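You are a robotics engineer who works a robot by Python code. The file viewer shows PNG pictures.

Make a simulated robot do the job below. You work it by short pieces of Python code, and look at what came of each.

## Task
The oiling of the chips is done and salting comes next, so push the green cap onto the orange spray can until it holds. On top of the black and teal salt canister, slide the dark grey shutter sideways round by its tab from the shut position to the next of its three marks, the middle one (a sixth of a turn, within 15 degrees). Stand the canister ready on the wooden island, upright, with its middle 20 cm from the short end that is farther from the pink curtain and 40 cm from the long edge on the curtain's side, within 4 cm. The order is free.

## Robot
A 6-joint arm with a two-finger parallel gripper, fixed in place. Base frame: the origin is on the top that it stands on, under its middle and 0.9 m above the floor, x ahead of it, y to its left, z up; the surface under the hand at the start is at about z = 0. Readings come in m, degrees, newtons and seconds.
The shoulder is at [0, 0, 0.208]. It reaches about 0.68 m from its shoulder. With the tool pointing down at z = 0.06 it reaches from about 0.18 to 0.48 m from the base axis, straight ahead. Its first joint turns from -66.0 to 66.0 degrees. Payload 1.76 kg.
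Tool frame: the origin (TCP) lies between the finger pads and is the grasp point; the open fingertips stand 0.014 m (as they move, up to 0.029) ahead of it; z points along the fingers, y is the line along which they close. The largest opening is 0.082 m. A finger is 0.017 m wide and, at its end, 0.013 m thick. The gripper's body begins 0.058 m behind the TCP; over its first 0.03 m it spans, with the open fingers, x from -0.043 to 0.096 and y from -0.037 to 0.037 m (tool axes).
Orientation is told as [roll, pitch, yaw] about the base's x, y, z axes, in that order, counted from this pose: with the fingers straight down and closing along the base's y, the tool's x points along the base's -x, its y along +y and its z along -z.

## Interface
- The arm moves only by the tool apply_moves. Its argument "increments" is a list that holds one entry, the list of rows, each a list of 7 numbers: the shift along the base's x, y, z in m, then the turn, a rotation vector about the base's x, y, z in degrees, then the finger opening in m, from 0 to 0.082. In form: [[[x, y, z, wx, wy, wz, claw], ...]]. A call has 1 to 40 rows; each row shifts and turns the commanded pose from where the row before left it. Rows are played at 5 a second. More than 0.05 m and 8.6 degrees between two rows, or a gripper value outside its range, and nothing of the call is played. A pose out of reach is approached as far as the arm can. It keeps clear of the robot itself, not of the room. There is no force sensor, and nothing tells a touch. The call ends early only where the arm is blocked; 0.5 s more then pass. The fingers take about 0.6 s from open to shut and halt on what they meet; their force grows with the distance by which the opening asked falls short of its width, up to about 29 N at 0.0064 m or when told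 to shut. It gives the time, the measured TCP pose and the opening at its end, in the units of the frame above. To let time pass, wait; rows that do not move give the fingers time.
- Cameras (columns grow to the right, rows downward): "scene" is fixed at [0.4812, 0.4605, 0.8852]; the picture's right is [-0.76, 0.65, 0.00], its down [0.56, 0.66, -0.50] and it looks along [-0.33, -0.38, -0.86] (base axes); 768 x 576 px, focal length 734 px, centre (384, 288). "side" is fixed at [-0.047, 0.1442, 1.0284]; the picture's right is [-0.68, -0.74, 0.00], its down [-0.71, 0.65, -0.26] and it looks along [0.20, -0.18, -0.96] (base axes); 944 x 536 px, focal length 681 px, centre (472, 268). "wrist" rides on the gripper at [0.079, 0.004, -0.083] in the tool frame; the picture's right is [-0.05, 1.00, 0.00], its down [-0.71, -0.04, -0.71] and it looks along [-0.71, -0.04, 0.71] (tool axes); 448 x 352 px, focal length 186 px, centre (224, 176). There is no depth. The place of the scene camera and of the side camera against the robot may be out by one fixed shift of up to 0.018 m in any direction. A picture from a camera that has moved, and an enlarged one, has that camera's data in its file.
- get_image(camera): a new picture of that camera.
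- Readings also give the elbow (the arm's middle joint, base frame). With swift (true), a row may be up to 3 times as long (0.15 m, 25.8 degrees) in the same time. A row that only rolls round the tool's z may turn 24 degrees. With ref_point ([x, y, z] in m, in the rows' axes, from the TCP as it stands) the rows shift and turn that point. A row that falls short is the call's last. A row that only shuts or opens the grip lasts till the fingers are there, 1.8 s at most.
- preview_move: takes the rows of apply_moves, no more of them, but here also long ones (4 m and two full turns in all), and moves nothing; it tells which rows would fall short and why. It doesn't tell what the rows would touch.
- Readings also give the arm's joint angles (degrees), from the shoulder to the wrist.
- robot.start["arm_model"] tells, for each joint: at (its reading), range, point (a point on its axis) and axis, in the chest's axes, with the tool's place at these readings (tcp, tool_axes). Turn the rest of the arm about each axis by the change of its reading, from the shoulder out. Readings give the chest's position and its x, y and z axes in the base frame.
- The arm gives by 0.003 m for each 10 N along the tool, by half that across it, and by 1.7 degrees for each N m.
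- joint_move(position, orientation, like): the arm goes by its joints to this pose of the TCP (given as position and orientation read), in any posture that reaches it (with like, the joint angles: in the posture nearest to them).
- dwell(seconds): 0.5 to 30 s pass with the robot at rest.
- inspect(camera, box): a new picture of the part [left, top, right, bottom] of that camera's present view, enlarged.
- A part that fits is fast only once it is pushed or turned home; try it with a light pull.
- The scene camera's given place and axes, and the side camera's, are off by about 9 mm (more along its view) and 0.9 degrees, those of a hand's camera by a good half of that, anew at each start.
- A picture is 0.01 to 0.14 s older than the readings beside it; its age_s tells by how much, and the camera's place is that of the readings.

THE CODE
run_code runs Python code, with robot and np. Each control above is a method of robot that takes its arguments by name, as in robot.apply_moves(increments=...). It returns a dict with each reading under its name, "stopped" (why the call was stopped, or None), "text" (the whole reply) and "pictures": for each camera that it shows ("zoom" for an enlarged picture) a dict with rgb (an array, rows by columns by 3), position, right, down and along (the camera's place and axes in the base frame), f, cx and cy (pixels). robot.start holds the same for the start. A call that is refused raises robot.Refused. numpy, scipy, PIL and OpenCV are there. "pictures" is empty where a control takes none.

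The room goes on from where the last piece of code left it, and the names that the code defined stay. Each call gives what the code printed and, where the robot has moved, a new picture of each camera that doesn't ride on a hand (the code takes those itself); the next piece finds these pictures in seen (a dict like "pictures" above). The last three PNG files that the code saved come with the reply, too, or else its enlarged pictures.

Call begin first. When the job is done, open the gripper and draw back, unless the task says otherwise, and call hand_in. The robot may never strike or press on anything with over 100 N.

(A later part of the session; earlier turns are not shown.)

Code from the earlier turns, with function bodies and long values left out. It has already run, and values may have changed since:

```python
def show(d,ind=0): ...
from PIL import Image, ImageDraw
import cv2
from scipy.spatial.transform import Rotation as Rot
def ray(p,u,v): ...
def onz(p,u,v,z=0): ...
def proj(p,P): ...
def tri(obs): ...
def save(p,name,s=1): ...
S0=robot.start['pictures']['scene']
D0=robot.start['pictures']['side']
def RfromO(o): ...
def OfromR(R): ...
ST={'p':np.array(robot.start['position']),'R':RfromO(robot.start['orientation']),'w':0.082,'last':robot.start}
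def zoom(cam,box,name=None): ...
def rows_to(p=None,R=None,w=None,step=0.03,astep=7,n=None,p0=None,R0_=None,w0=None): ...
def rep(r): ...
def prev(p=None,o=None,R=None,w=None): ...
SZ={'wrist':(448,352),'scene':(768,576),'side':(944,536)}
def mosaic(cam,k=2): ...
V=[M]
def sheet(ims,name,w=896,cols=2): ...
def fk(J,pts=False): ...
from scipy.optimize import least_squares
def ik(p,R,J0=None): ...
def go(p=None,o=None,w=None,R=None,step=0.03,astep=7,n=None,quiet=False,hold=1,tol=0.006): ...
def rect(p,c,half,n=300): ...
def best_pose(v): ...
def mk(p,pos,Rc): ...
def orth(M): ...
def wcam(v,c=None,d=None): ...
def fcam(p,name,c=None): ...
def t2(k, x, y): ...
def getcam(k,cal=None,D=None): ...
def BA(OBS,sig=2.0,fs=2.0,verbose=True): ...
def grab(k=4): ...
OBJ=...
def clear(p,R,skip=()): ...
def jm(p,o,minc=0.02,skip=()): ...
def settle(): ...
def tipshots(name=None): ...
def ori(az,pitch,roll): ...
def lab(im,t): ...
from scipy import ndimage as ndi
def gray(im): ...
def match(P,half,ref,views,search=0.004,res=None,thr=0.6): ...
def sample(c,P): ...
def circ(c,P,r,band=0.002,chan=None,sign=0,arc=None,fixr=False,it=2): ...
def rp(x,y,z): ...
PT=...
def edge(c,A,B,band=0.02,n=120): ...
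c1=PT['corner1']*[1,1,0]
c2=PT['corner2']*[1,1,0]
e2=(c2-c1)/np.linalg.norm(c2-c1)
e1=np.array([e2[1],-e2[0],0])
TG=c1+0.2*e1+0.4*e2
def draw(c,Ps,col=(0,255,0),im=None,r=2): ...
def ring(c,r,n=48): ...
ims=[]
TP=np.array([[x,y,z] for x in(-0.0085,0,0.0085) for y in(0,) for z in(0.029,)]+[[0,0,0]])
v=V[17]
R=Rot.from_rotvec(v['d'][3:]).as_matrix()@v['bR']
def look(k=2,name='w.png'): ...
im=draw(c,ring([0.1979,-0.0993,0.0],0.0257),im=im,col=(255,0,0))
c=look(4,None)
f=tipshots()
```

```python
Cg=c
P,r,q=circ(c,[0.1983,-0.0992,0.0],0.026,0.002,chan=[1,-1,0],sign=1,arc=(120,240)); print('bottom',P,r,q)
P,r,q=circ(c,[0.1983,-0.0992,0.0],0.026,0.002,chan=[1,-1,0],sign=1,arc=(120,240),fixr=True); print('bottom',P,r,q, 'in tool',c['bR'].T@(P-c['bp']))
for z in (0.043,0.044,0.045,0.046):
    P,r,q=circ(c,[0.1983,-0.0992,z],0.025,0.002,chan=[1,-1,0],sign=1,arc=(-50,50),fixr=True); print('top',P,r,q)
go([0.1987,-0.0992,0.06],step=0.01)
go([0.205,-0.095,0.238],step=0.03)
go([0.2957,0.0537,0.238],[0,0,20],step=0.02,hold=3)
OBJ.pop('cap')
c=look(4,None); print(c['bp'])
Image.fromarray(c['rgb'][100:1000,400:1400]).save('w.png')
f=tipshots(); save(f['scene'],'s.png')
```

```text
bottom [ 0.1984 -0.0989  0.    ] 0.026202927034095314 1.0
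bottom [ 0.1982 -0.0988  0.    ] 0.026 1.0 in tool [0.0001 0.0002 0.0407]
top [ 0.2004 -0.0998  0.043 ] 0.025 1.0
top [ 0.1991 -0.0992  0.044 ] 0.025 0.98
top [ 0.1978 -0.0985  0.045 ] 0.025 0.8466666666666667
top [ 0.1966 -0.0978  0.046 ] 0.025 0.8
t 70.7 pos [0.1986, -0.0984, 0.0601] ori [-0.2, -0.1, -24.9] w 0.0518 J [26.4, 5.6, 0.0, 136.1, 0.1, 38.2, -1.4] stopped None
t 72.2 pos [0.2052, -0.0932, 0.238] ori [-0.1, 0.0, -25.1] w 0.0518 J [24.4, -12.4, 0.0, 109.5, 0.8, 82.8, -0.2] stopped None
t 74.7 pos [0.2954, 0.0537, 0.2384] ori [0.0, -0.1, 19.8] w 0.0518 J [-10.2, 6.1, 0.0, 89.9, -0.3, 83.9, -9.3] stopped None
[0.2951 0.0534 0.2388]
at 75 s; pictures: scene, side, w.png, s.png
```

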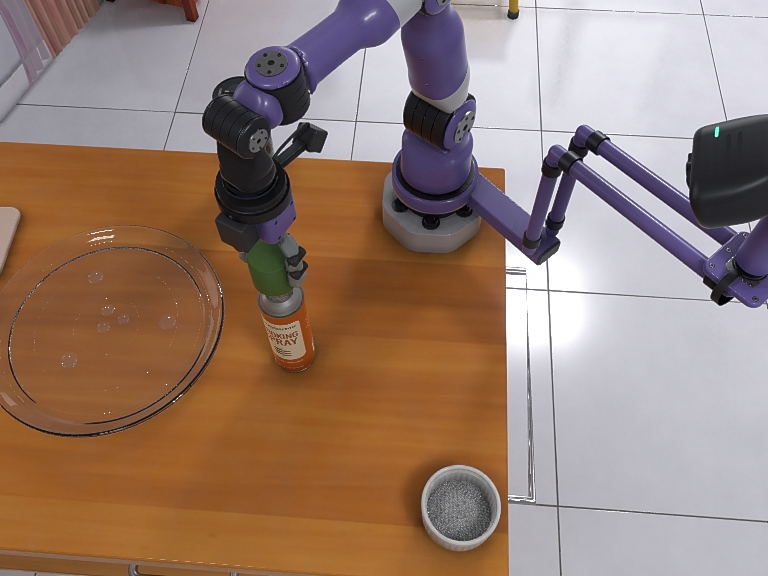

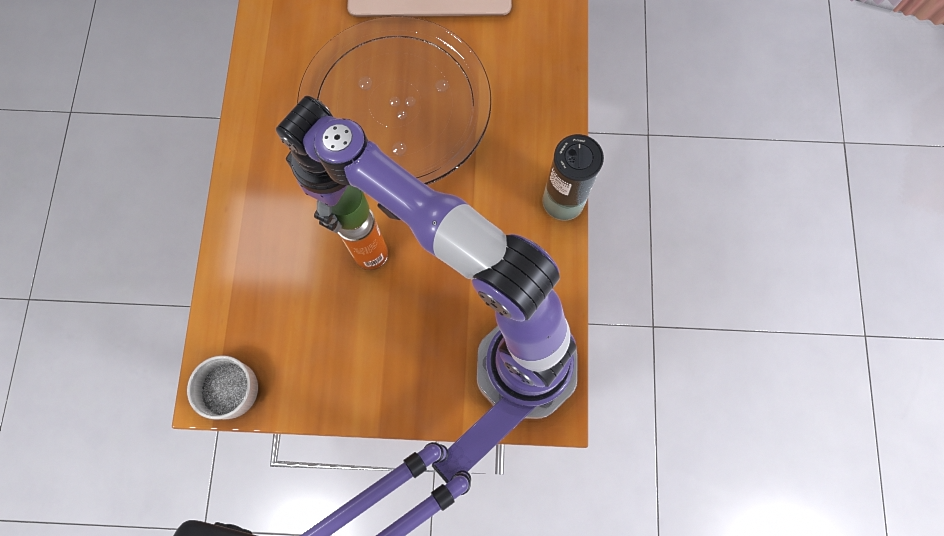

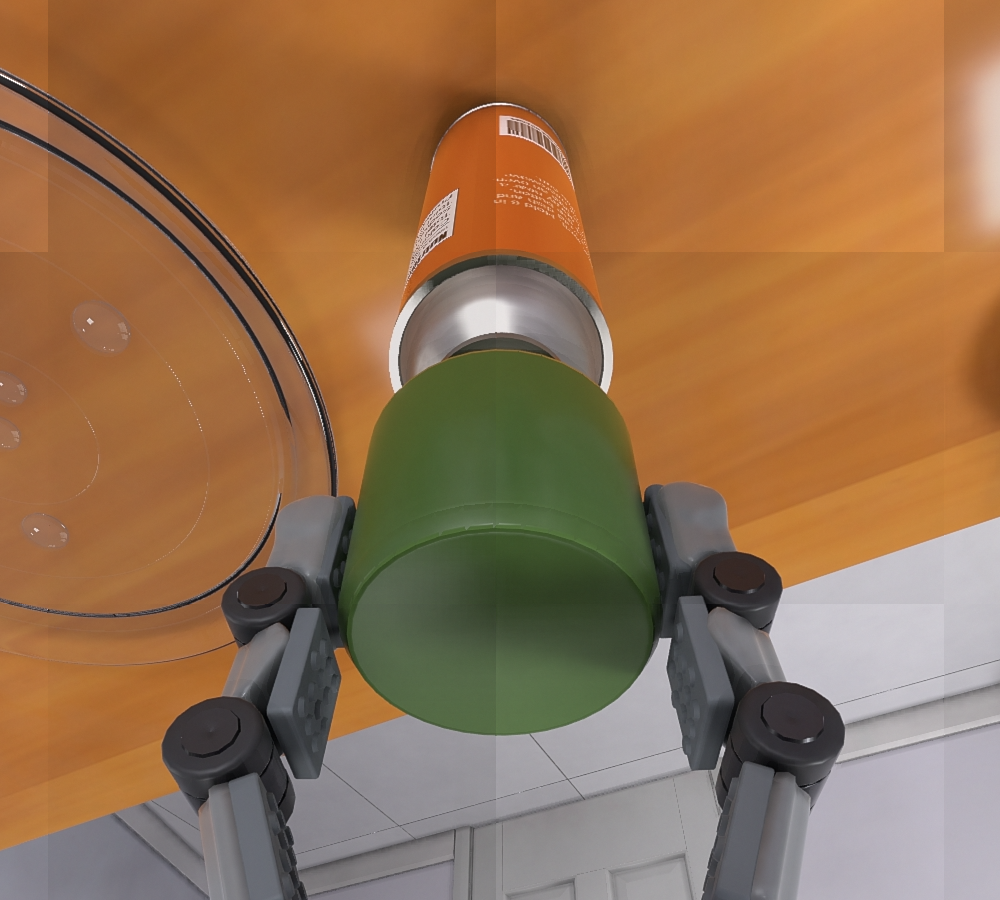

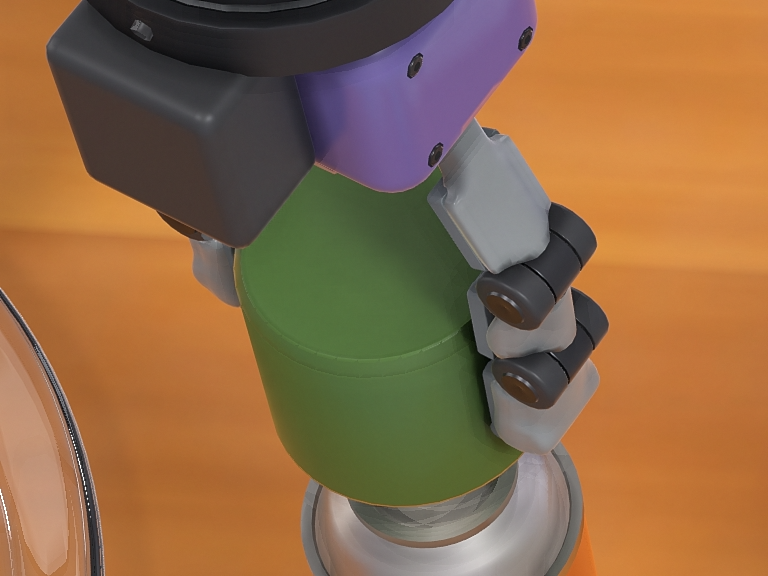

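```python
go([0.2957,0.0537,0.205],step=0.008,hold=3)
def zat(cam,P,k=6):
    base={'scene':S0,'side':D0}[cam];c=fcam(base,cam);u,v=proj(c,P);W,H=SZ[cam]
    b=np.array([u-W/2/k,v-H/2/k,u+W/2/k,v+H/2/k]); b[[0,2]]+=max(0,-b[0])-max(0,b[2]-W); b[[1,3]]+=max(0,-b[1])-max(0,b[3]-H)
    return fcam(zoom(cam,b),cam)
def wz(box):
    M=zoom('wrist',box); r=ST['last']
    M.update(tp=np.array(r['position']),to=np.array(r['orientation']),J=r['joint angles'],cp=ST['p'].copy(),cR=ST['R'].copy(),w=r['width'])
    M['bp'],M['bR']=best_pose(M); return wcam(M)
CAN=np.array([0.2957,0.0537,0.1517])
def capviews(zb,name='a.png',rings=True):
    cs=[wz([180,70,270,141]),zat('scene',CAN+[0,0,0.015],8),zat('side',CAN+[0,0,0.015],8)];ims=[]
    for c in cs:
        im=c['rgb']
        if rings:
            im=draw(c,ring(CAN,0.0271),r=1);im=draw(c,ring([*CAN[:2],zb],0.0261),col=(255,0,255),im=im,r=1)
        ims.append(im)
    sheet(ims,name,w=900,cols=2);return cs
cs=capviews(0.205-0.0407);print(cs[0]['bp'])
```

```text
t 76.4 pos [0.2959, 0.0535, 0.2046] ori [0.0, 0.0, 19.8] w 0.0518 J [-10.3, 7.0, 0.0, 96.5, -0.1, 76.6, -9.4] stopped None
[0.2956 0.0536 0.2049]
at 76 s; pictures: scene, side, a.png
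```

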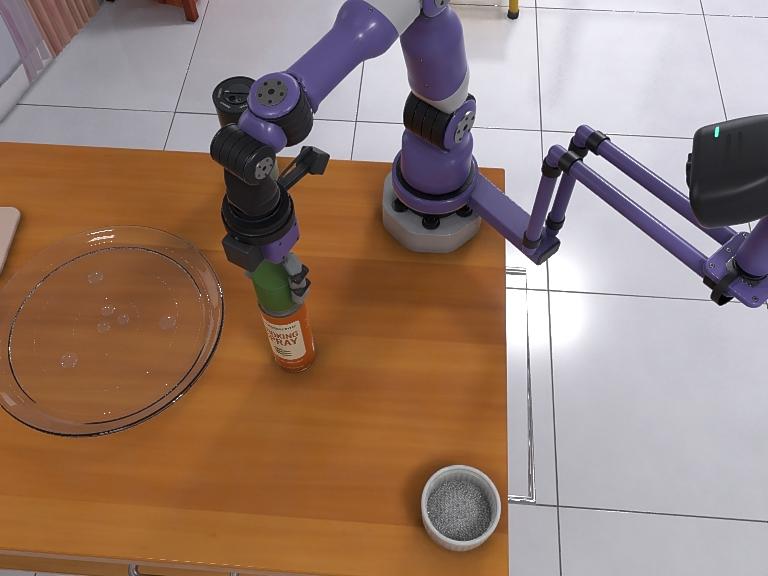

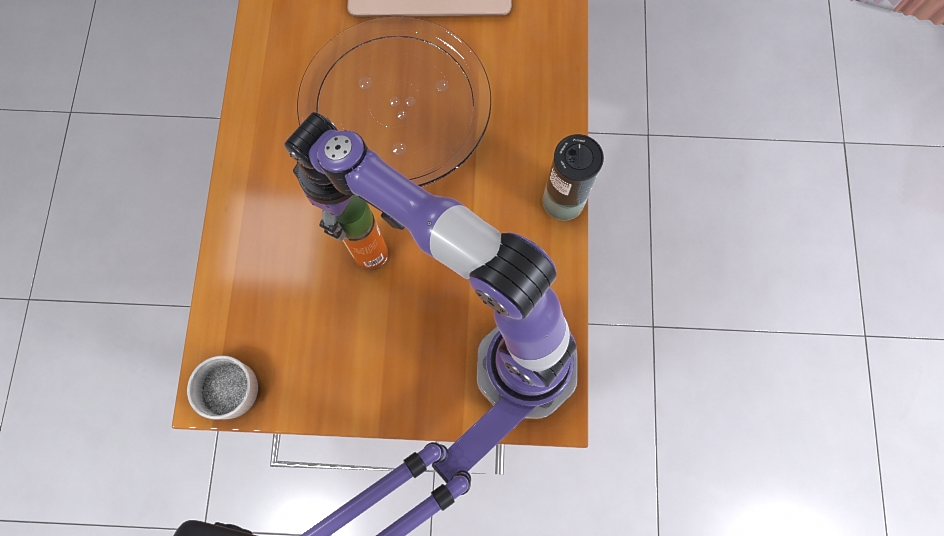

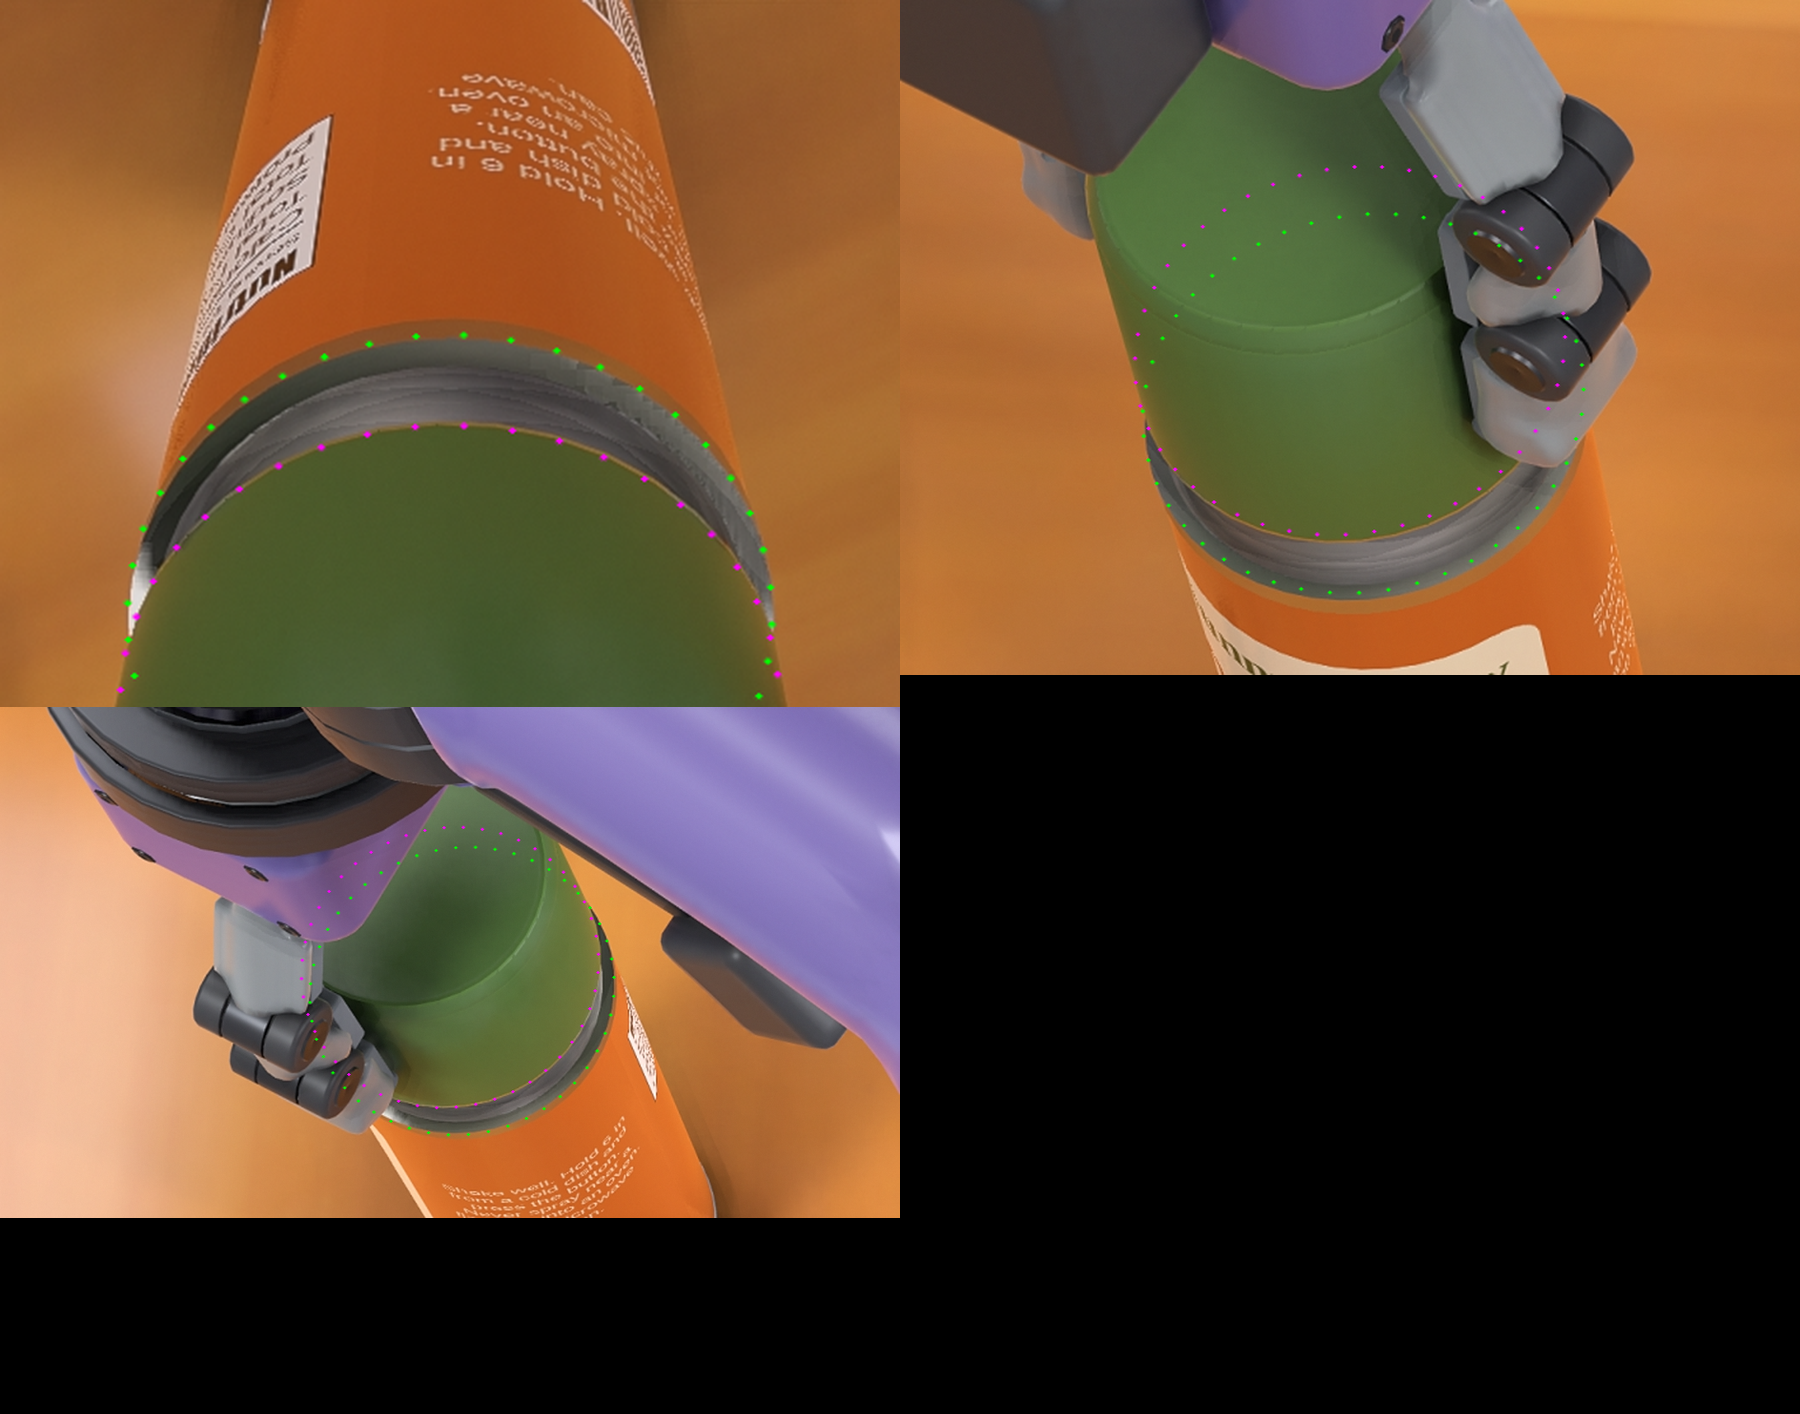

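```python
def zstep(z,hold=2):
    r=go([ST['p'][0],ST['p'][1],z],n=2,hold=hold,quiet=True,tol=0.02)
    q,Q=fk(r['joint angles'])
    print('cmd %.4f read %s fk %s lag %.1f mm ori %s w %.4f'%(z,r['position'],q.round(4),((r['position'][2]+q[2])/2-z)*1000,r['orientation'],r['width']))
    return r
ims=[]
for z in [0.200,0.198,0.196,0.194,0.192,0.190,0.188]:
    zstep(z); ims.append(lab(wz([180,90,270,161])['rgb'],z))
sheet(ims,'b.png',w=448,cols=4)
cs=capviews(0.1517,rings=False)
```

```text
cmd 0.2000 read [0.2959, 0.0542, 0.1992] fk [0.2956 0.0539 0.2002] lag -0.3 mm ori [0.0, -0.1, 19.8] w 0.0518
cmd 0.1980 read [0.2955, 0.0534, 0.1985] fk [0.2961 0.054  0.1988] lag 0.7 mm ori [0.0, 0.0, 19.8] w 0.0518
cmd 0.1960 read [0.2958, 0.0535, 0.1964] fk [0.2957 0.0539 0.1961] lag 0.3 mm ori [0.0, 0.0, 19.8] w 0.0518
cmd 0.1940 read [0.2962, 0.0538, 0.1943] fk [0.2955 0.0538 0.1948] lag 0.6 mm ori [0.0, 0.0, 19.8] w 0.0518
cmd 0.1920 read [0.2974, 0.0533, 0.1926] fk [0.2967 0.0533 0.1929] lag 0.8 mm ori [-0.1, -0.1, 19.8] w 0.0518
cmd 0.1900 read [0.2974, 0.0533, 0.1925] fk [0.2967 0.0533 0.1929] lag 2.7 mm ori [-0.1, -0.1, 19.8] w 0.0518
cmd 0.1880 read [0.2969, 0.0529, 0.1923] fk [0.2963 0.054  0.1934] lag 4.9 mm ori [-0.1, -0.1, 19.8] w 0.0518
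at 83 s; pictures: scene, side, b.png, a.png
```

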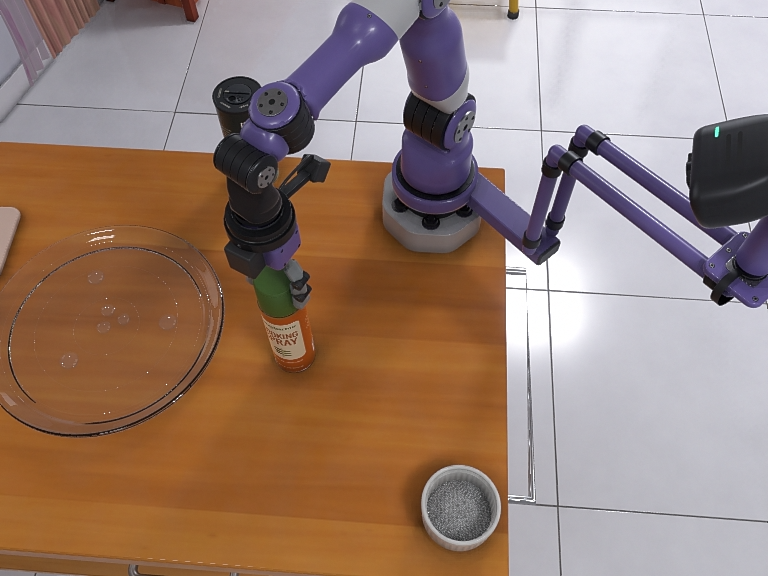

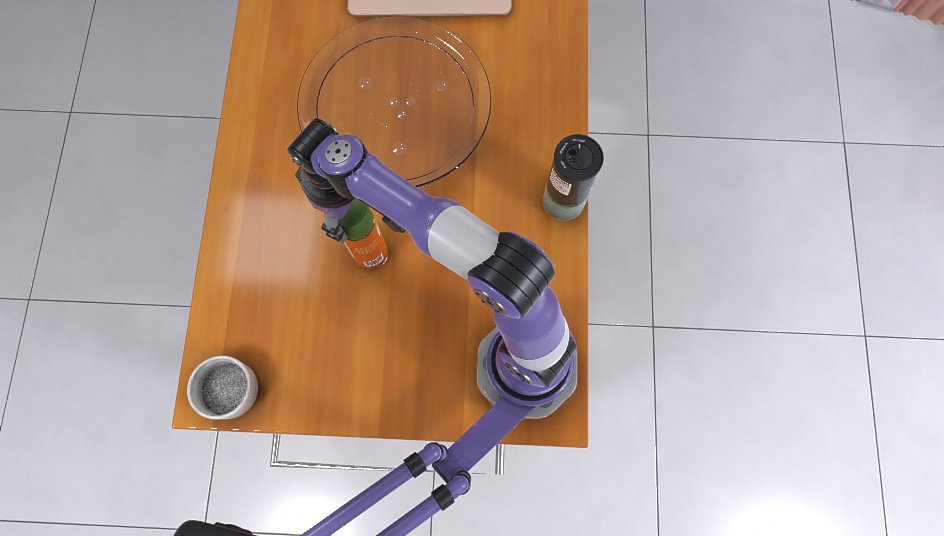

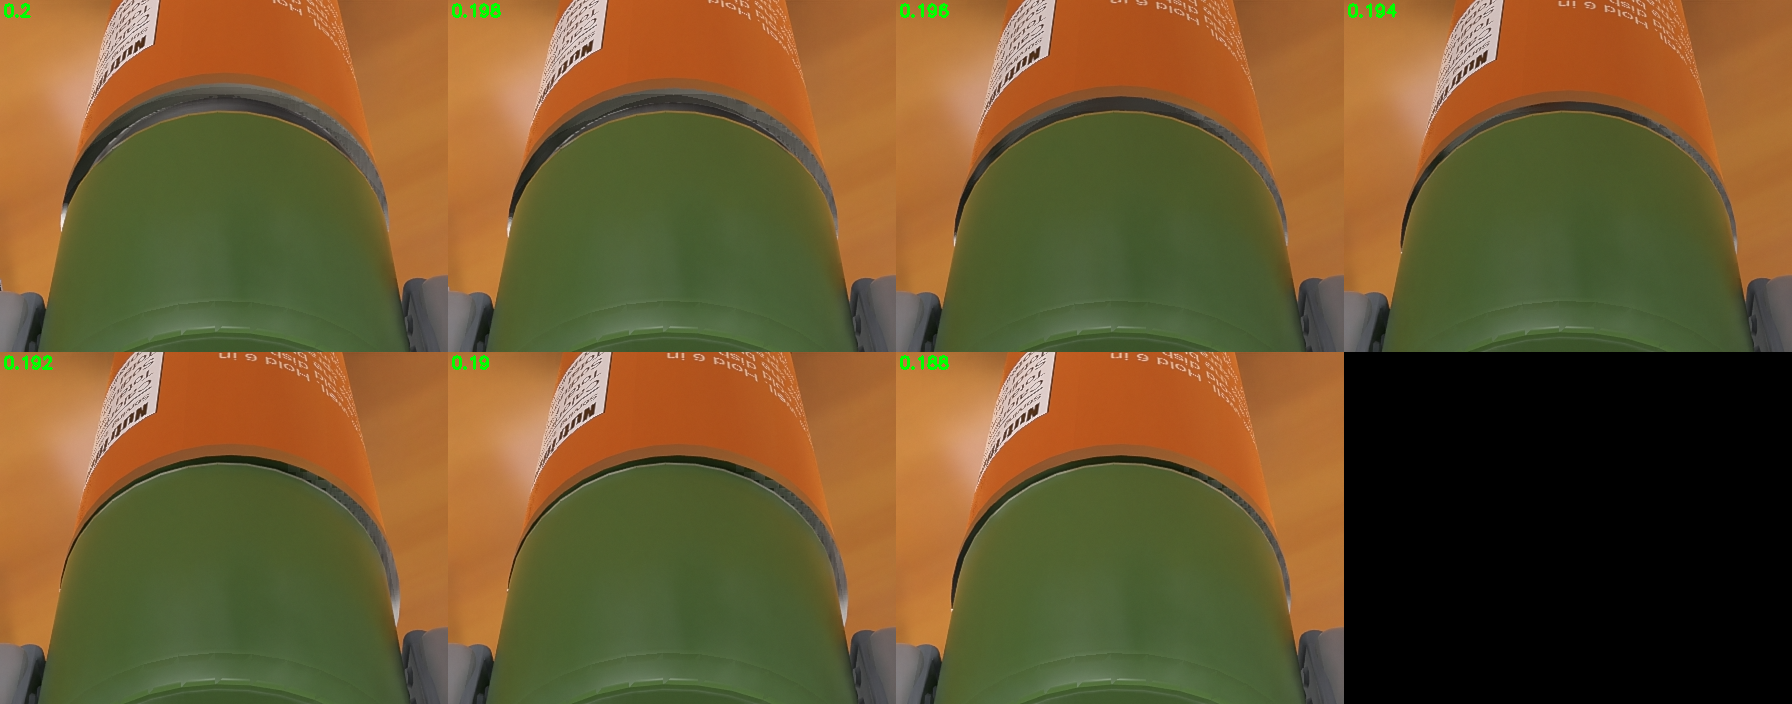

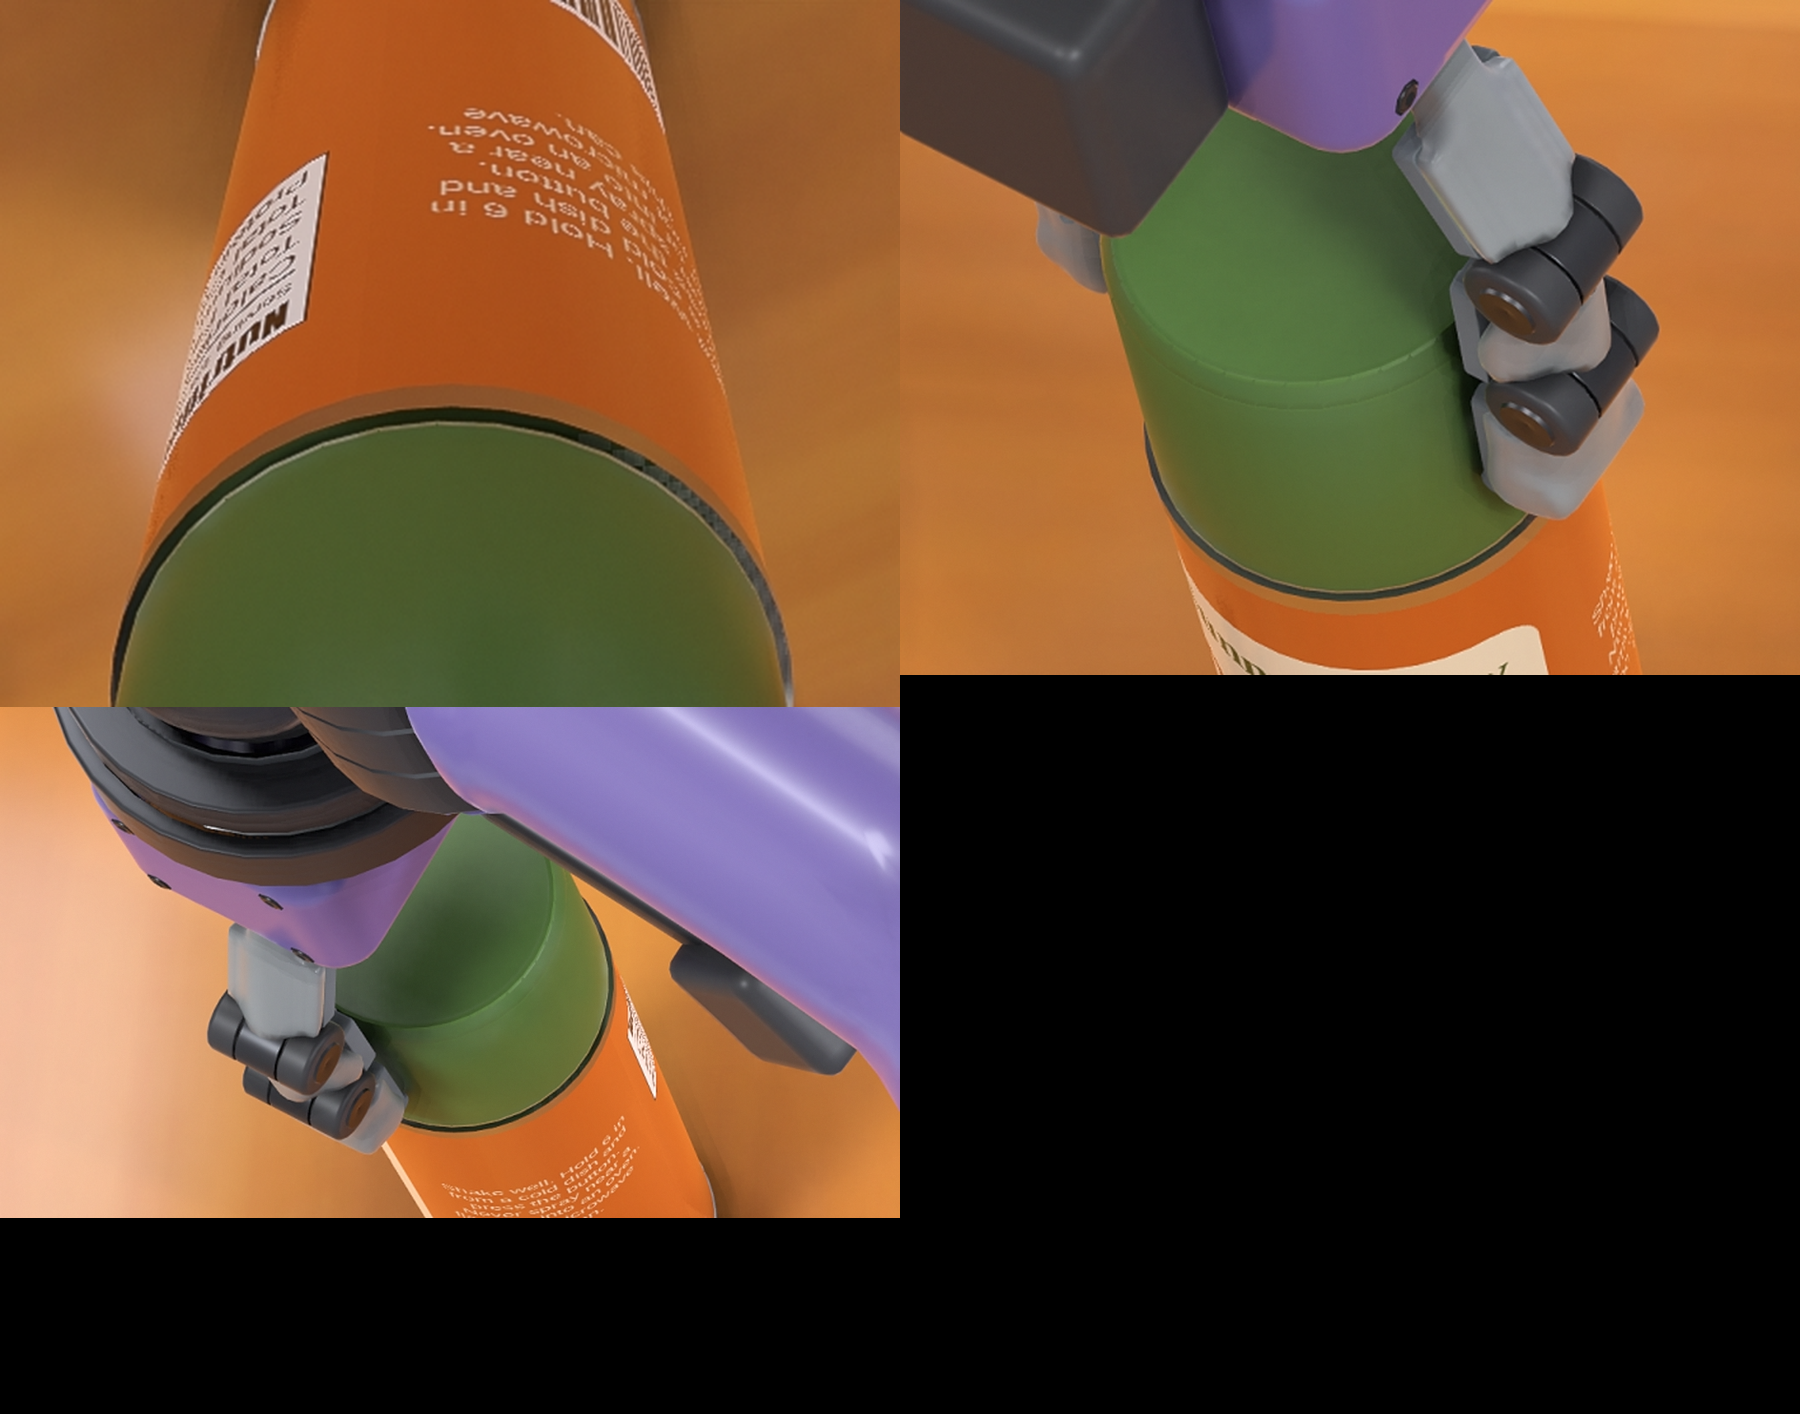

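```python
ims=[]
for z in [0.186,0.184,0.188,0.1925]:
    zstep(z); ims.append(lab(wz([180,90,270,161])['rgb'],z))
sheet(ims,'b.png',w=448,cols=4)
def canbase(): return zat('scene',[0.2957,0.0537,0.09],4)
B0=canbase()
for z in [0.195,0.199]:
    zstep(z); ims.append(lab(wz([180,90,270,161])['rgb'],z))
B1=canbase()
sheet(ims,'b.png',w=448,cols=3); sheet([B0,B1],'a.png',w=768)
```

```text
cmd 0.1860 read [0.297, 0.053, 0.1922] fk [0.2963 0.0538 0.193 ] lag 6.6 mm ori [-0.1, -0.1, 19.7] w 0.0518
cmd 0.1840 read [0.2969, 0.0545, 0.1915] fk [0.2963 0.0535 0.1918] lag 7.7 mm ori [0.1, -0.4, 19.6] w 0.0518
cmd 0.1880 read [0.2971, 0.0547, 0.1912] fk [0.2964 0.0538 0.1916] lag 3.4 mm ori [0.1, 0.0, 19.7] w 0.0513
cmd 0.1925 read [0.2968, 0.0543, 0.1914] fk [0.2962 0.0534 0.1915] lag -1.0 mm ori [0.0, 0.2, 19.8] w 0.0513
cmd 0.1950 read [0.2949, 0.0536, 0.1935] fk [0.2959 0.0534 0.1943] lag -1.1 mm ori [0.0, 0.2, 19.8] w 0.0513
cmd 0.1990 read [0.2972, 0.0541, 0.1994] fk [0.2962 0.0534 0.1992] lag 0.3 mm ori [0.0, 0.1, 19.8] w 0.0513
at 88 s; pictures: scene, side, b.png, a.png
```

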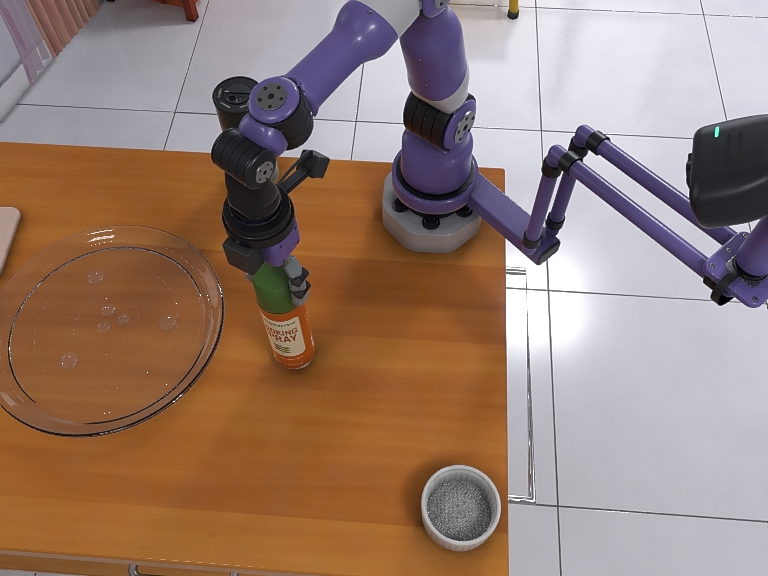

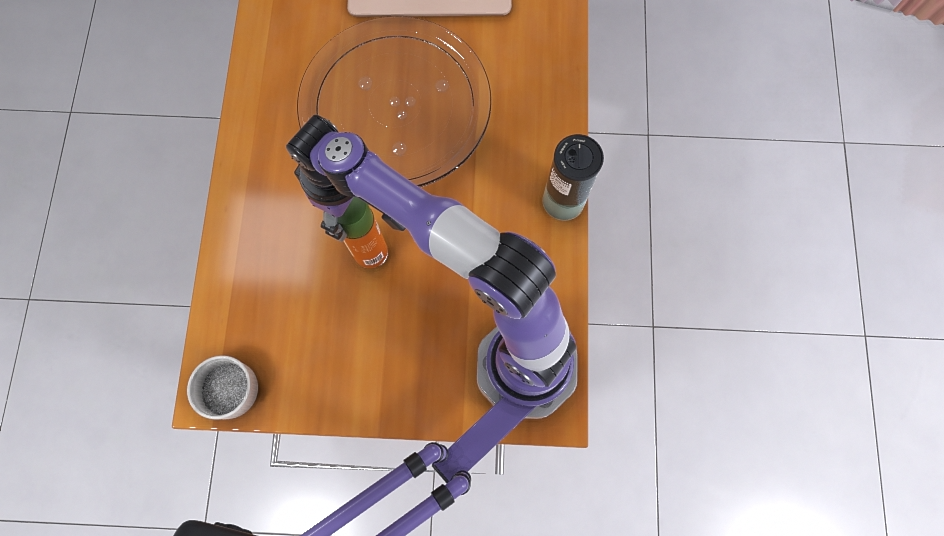

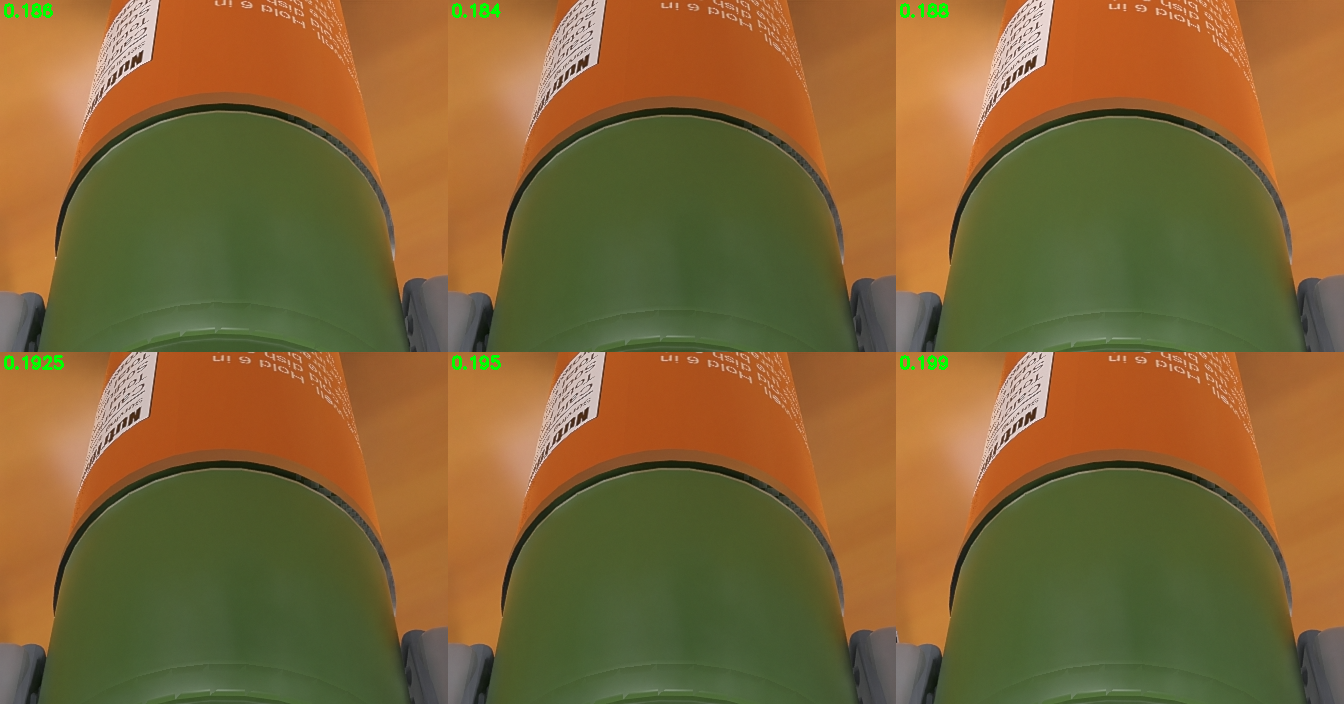

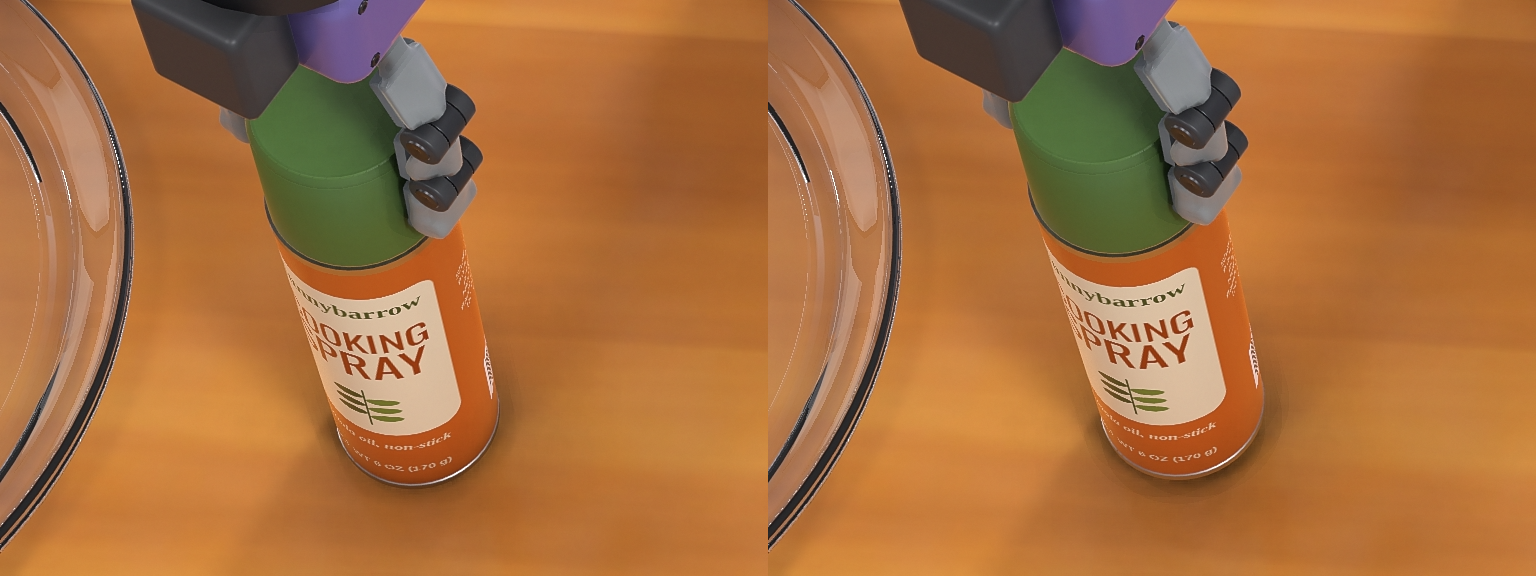

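```python
zstep(0.194);zstep(0.1905)
go(w=0.058,hold=3);go(w=0.082,hold=3)
go([0.2957,0.0537,0.236],step=0.015)
OBJ['can']=[0.2957,0.0537,0.0272,0.198]
a=zat('scene',[0.2957,0.0537,0.12],4);b=wz([168,30,280,118])
sheet([a,b],'a.png',w=768)
for p,o in [([0.27,-0.11,0.236],[0,0,-20]),([0.1546,-0.232,0.225],[0,0,-45.8])]:
    print(ik(np.array(p),RfromO(o)).round(1)); go(p,o,step=0.03,hold=2)
c=look(4,None);print(c['bp'])
Image.fromarray(c['rgb'][100:1000,400:1400]).save('w.png')
```

```text
cmd 0.1940 read [0.295, 0.0523, 0.1943] fk [0.2958 0.0534 0.1939] lag 0.1 mm ori [0.0, 0.2, 19.8] w 0.0513
cmd 0.1905 read [0.295, 0.0531, 0.1919] fk [0.2961 0.0534 0.1916] lag 1.3 mm ori [0.0, 0.1, 19.8] w 0.0513
t 91.4 pos [0.295, 0.0531, 0.1919] ori [0.0, 0.1, 19.8] w 0.0585 J [-10.2, 7.5, 0.0, 99.1, -0.1, 73.5, -9.5] stopped None
t 93.0 pos [0.295, 0.0531, 0.1919] ori [0.0, 0.1, 19.8] w 0.082 J [-10.2, 7.5, 0.0, 99.1, -0.1, 73.5, -9.5] stopped None
t 94.2 pos [0.2952, 0.0545, 0.2368] ori [0.0, 0.1, 19.8] w 0.082 J [-10.3, 6.4, 0.0, 90.0, -0.1, 83.6, -9.3] stopped None
[22.2  4.   0.  92.9  0.  83.  -2.2]
t 95.9 pos [0.2692, -0.1116, 0.2365] ori [-0.1, -0.1, -20.2] w 0.082 J [22.3, 3.9, 0.0, 92.9, -0.2, 83.1, -1.9] stopped None
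[ 56.3   1.    0.   98.9   0.   80.1 -10.5]
t 97.7 pos [0.1554, -0.2332, 0.2265] ori [0.0, -0.1, -46.0] w 0.082 J [56.5, 0.9, 0.0, 98.7, -0.9, 80.2, -9.6] stopped None
[ 0.1548 -0.2328  0.2266]
at 98 s; pictures: scene, side, a.png, w.png
```

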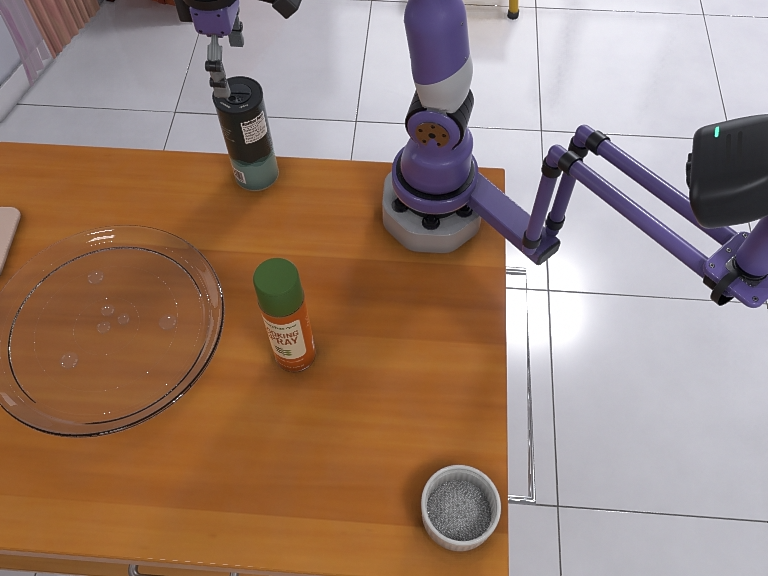

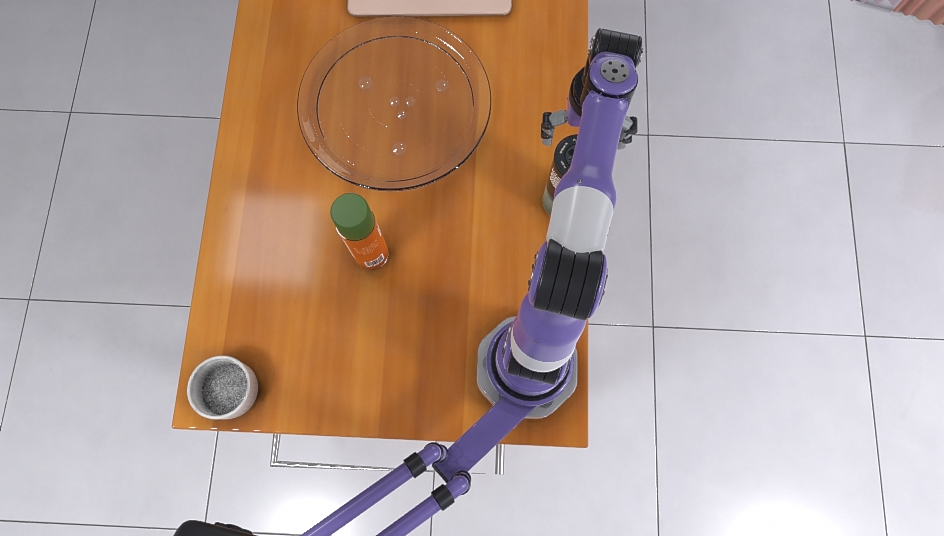

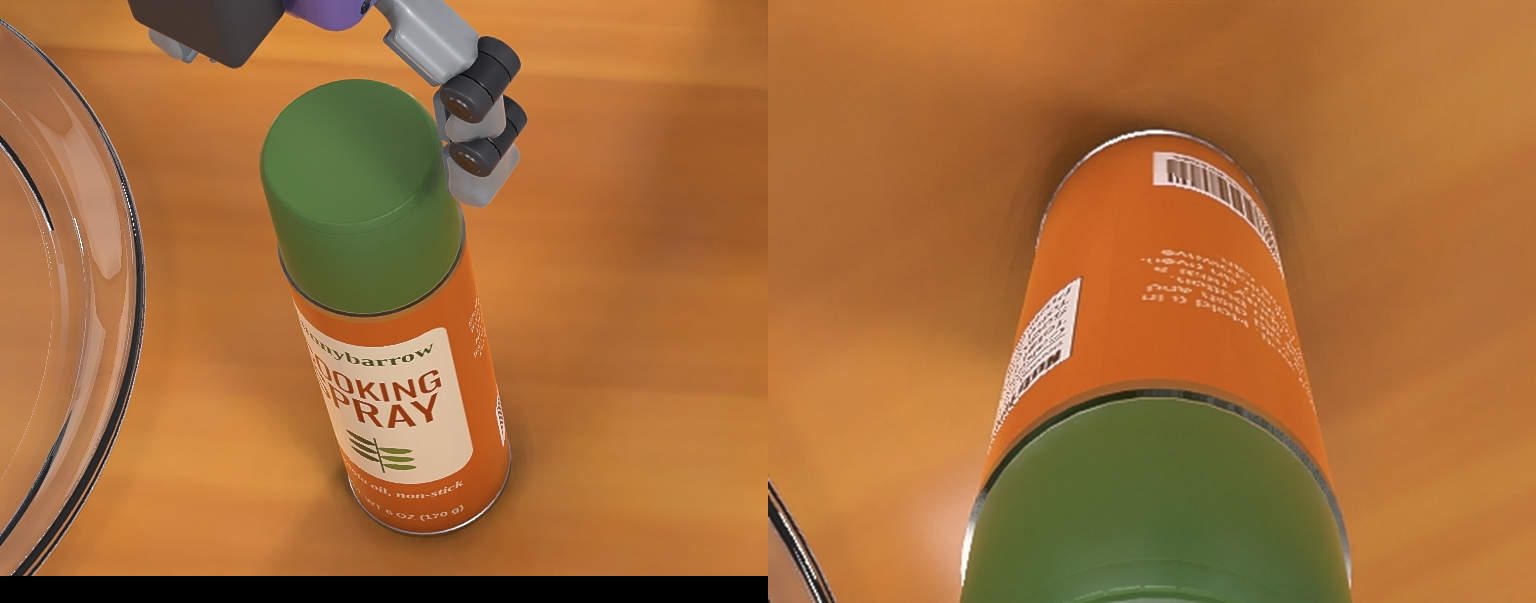

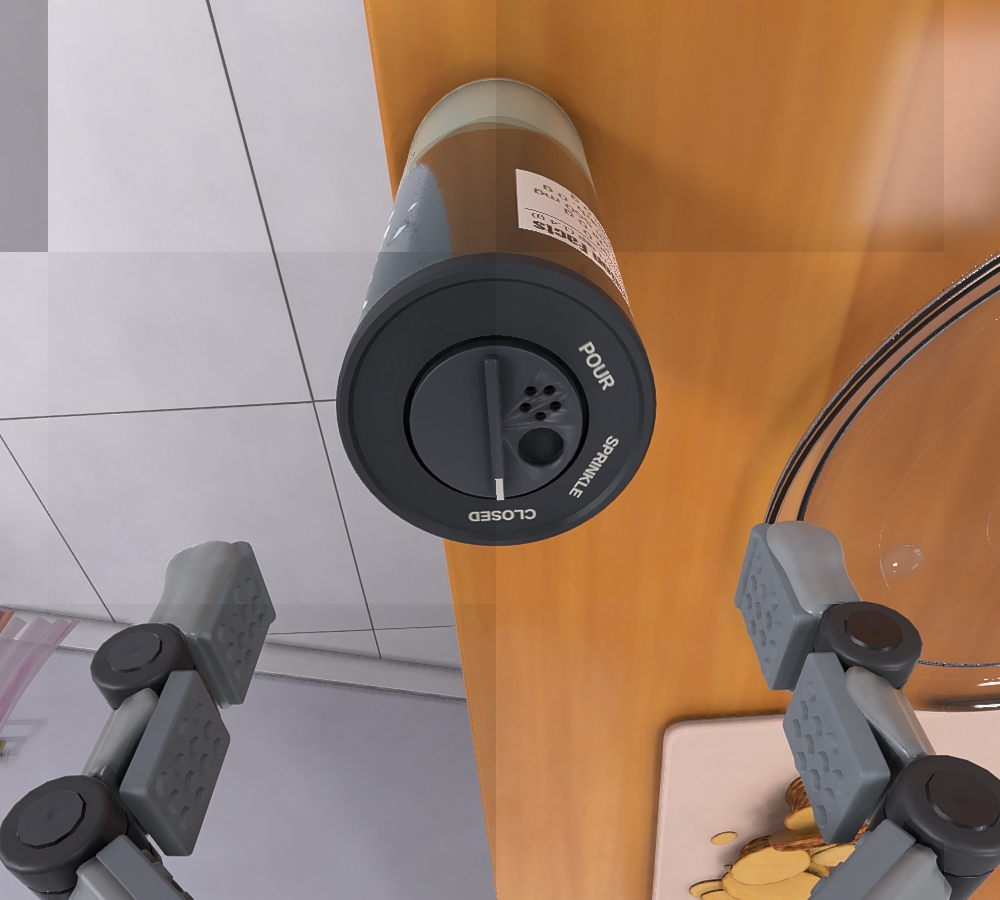

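```python
P,r,q=circ(c,[0.1546,-0.232,0.1683],0.0332,0.002,chan=[1,1,1],sign=1,arc=(-90,90));print(P,r,q)
for k in (1,2,3,'scene','side'): print(k,circ(getcam(k),[0.1546,-0.232,0.1683],0.0332,0.002,chan=[1,1,1],sign=1,arc=(-90,90)))
go([0.1546,-0.2315,0.190],step=0.012,hold=2)
go([0.1546,-0.2315,0.158],step=0.008,hold=2)
c=look(2,'w.png');print(c['bp'])
save(zat('scene',[0.1546,-0.232,0.16],5),'s.png')
```

```text
[ 0.1541 -0.2329  0.1683] 0.0340222436685076 1.0
1 (array([ 0.1545, -0.232 ,  0.1683]), np.float64(0.03396919626747505), np.float64(1.0))
2 (array([ 0.1545, -0.232 ,  0.1683]), np.float64(0.033898011748022296), np.float64(0.9866666666666667))
3 (array([ 0.1544, -0.232 ,  0.1683]), np.float64(0.033936536639008745), np.float64(1.0))
scene (array([ 0.1544, -0.2324,  0.1683]), np.float64(0.033933959633142316), np.float64(1.0))
side (array([ 0.1542, -0.232 ,  0.1683]), np.float64(0.03401142873840549), np.float64(1.0))
t 98.7 pos [0.1554, -0.231, 0.1893] ori [0.0, -0.2, -46.0] w 0.082 J [56.1, 2.0, 0.0, 105.8, -0.2, 72.0, -10.1] stopped None
t 100.0 pos [0.1549, -0.233, 0.1571] ori [0.0, -0.2, -46.0] w 0.082 J [56.3, 4.3, 0.0, 110.7, -0.1, 64.8, -10.3] stopped None
[ 0.1547 -0.2326  0.1583]
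at 100 s; pictures: scene, side, w.png, s.png
```

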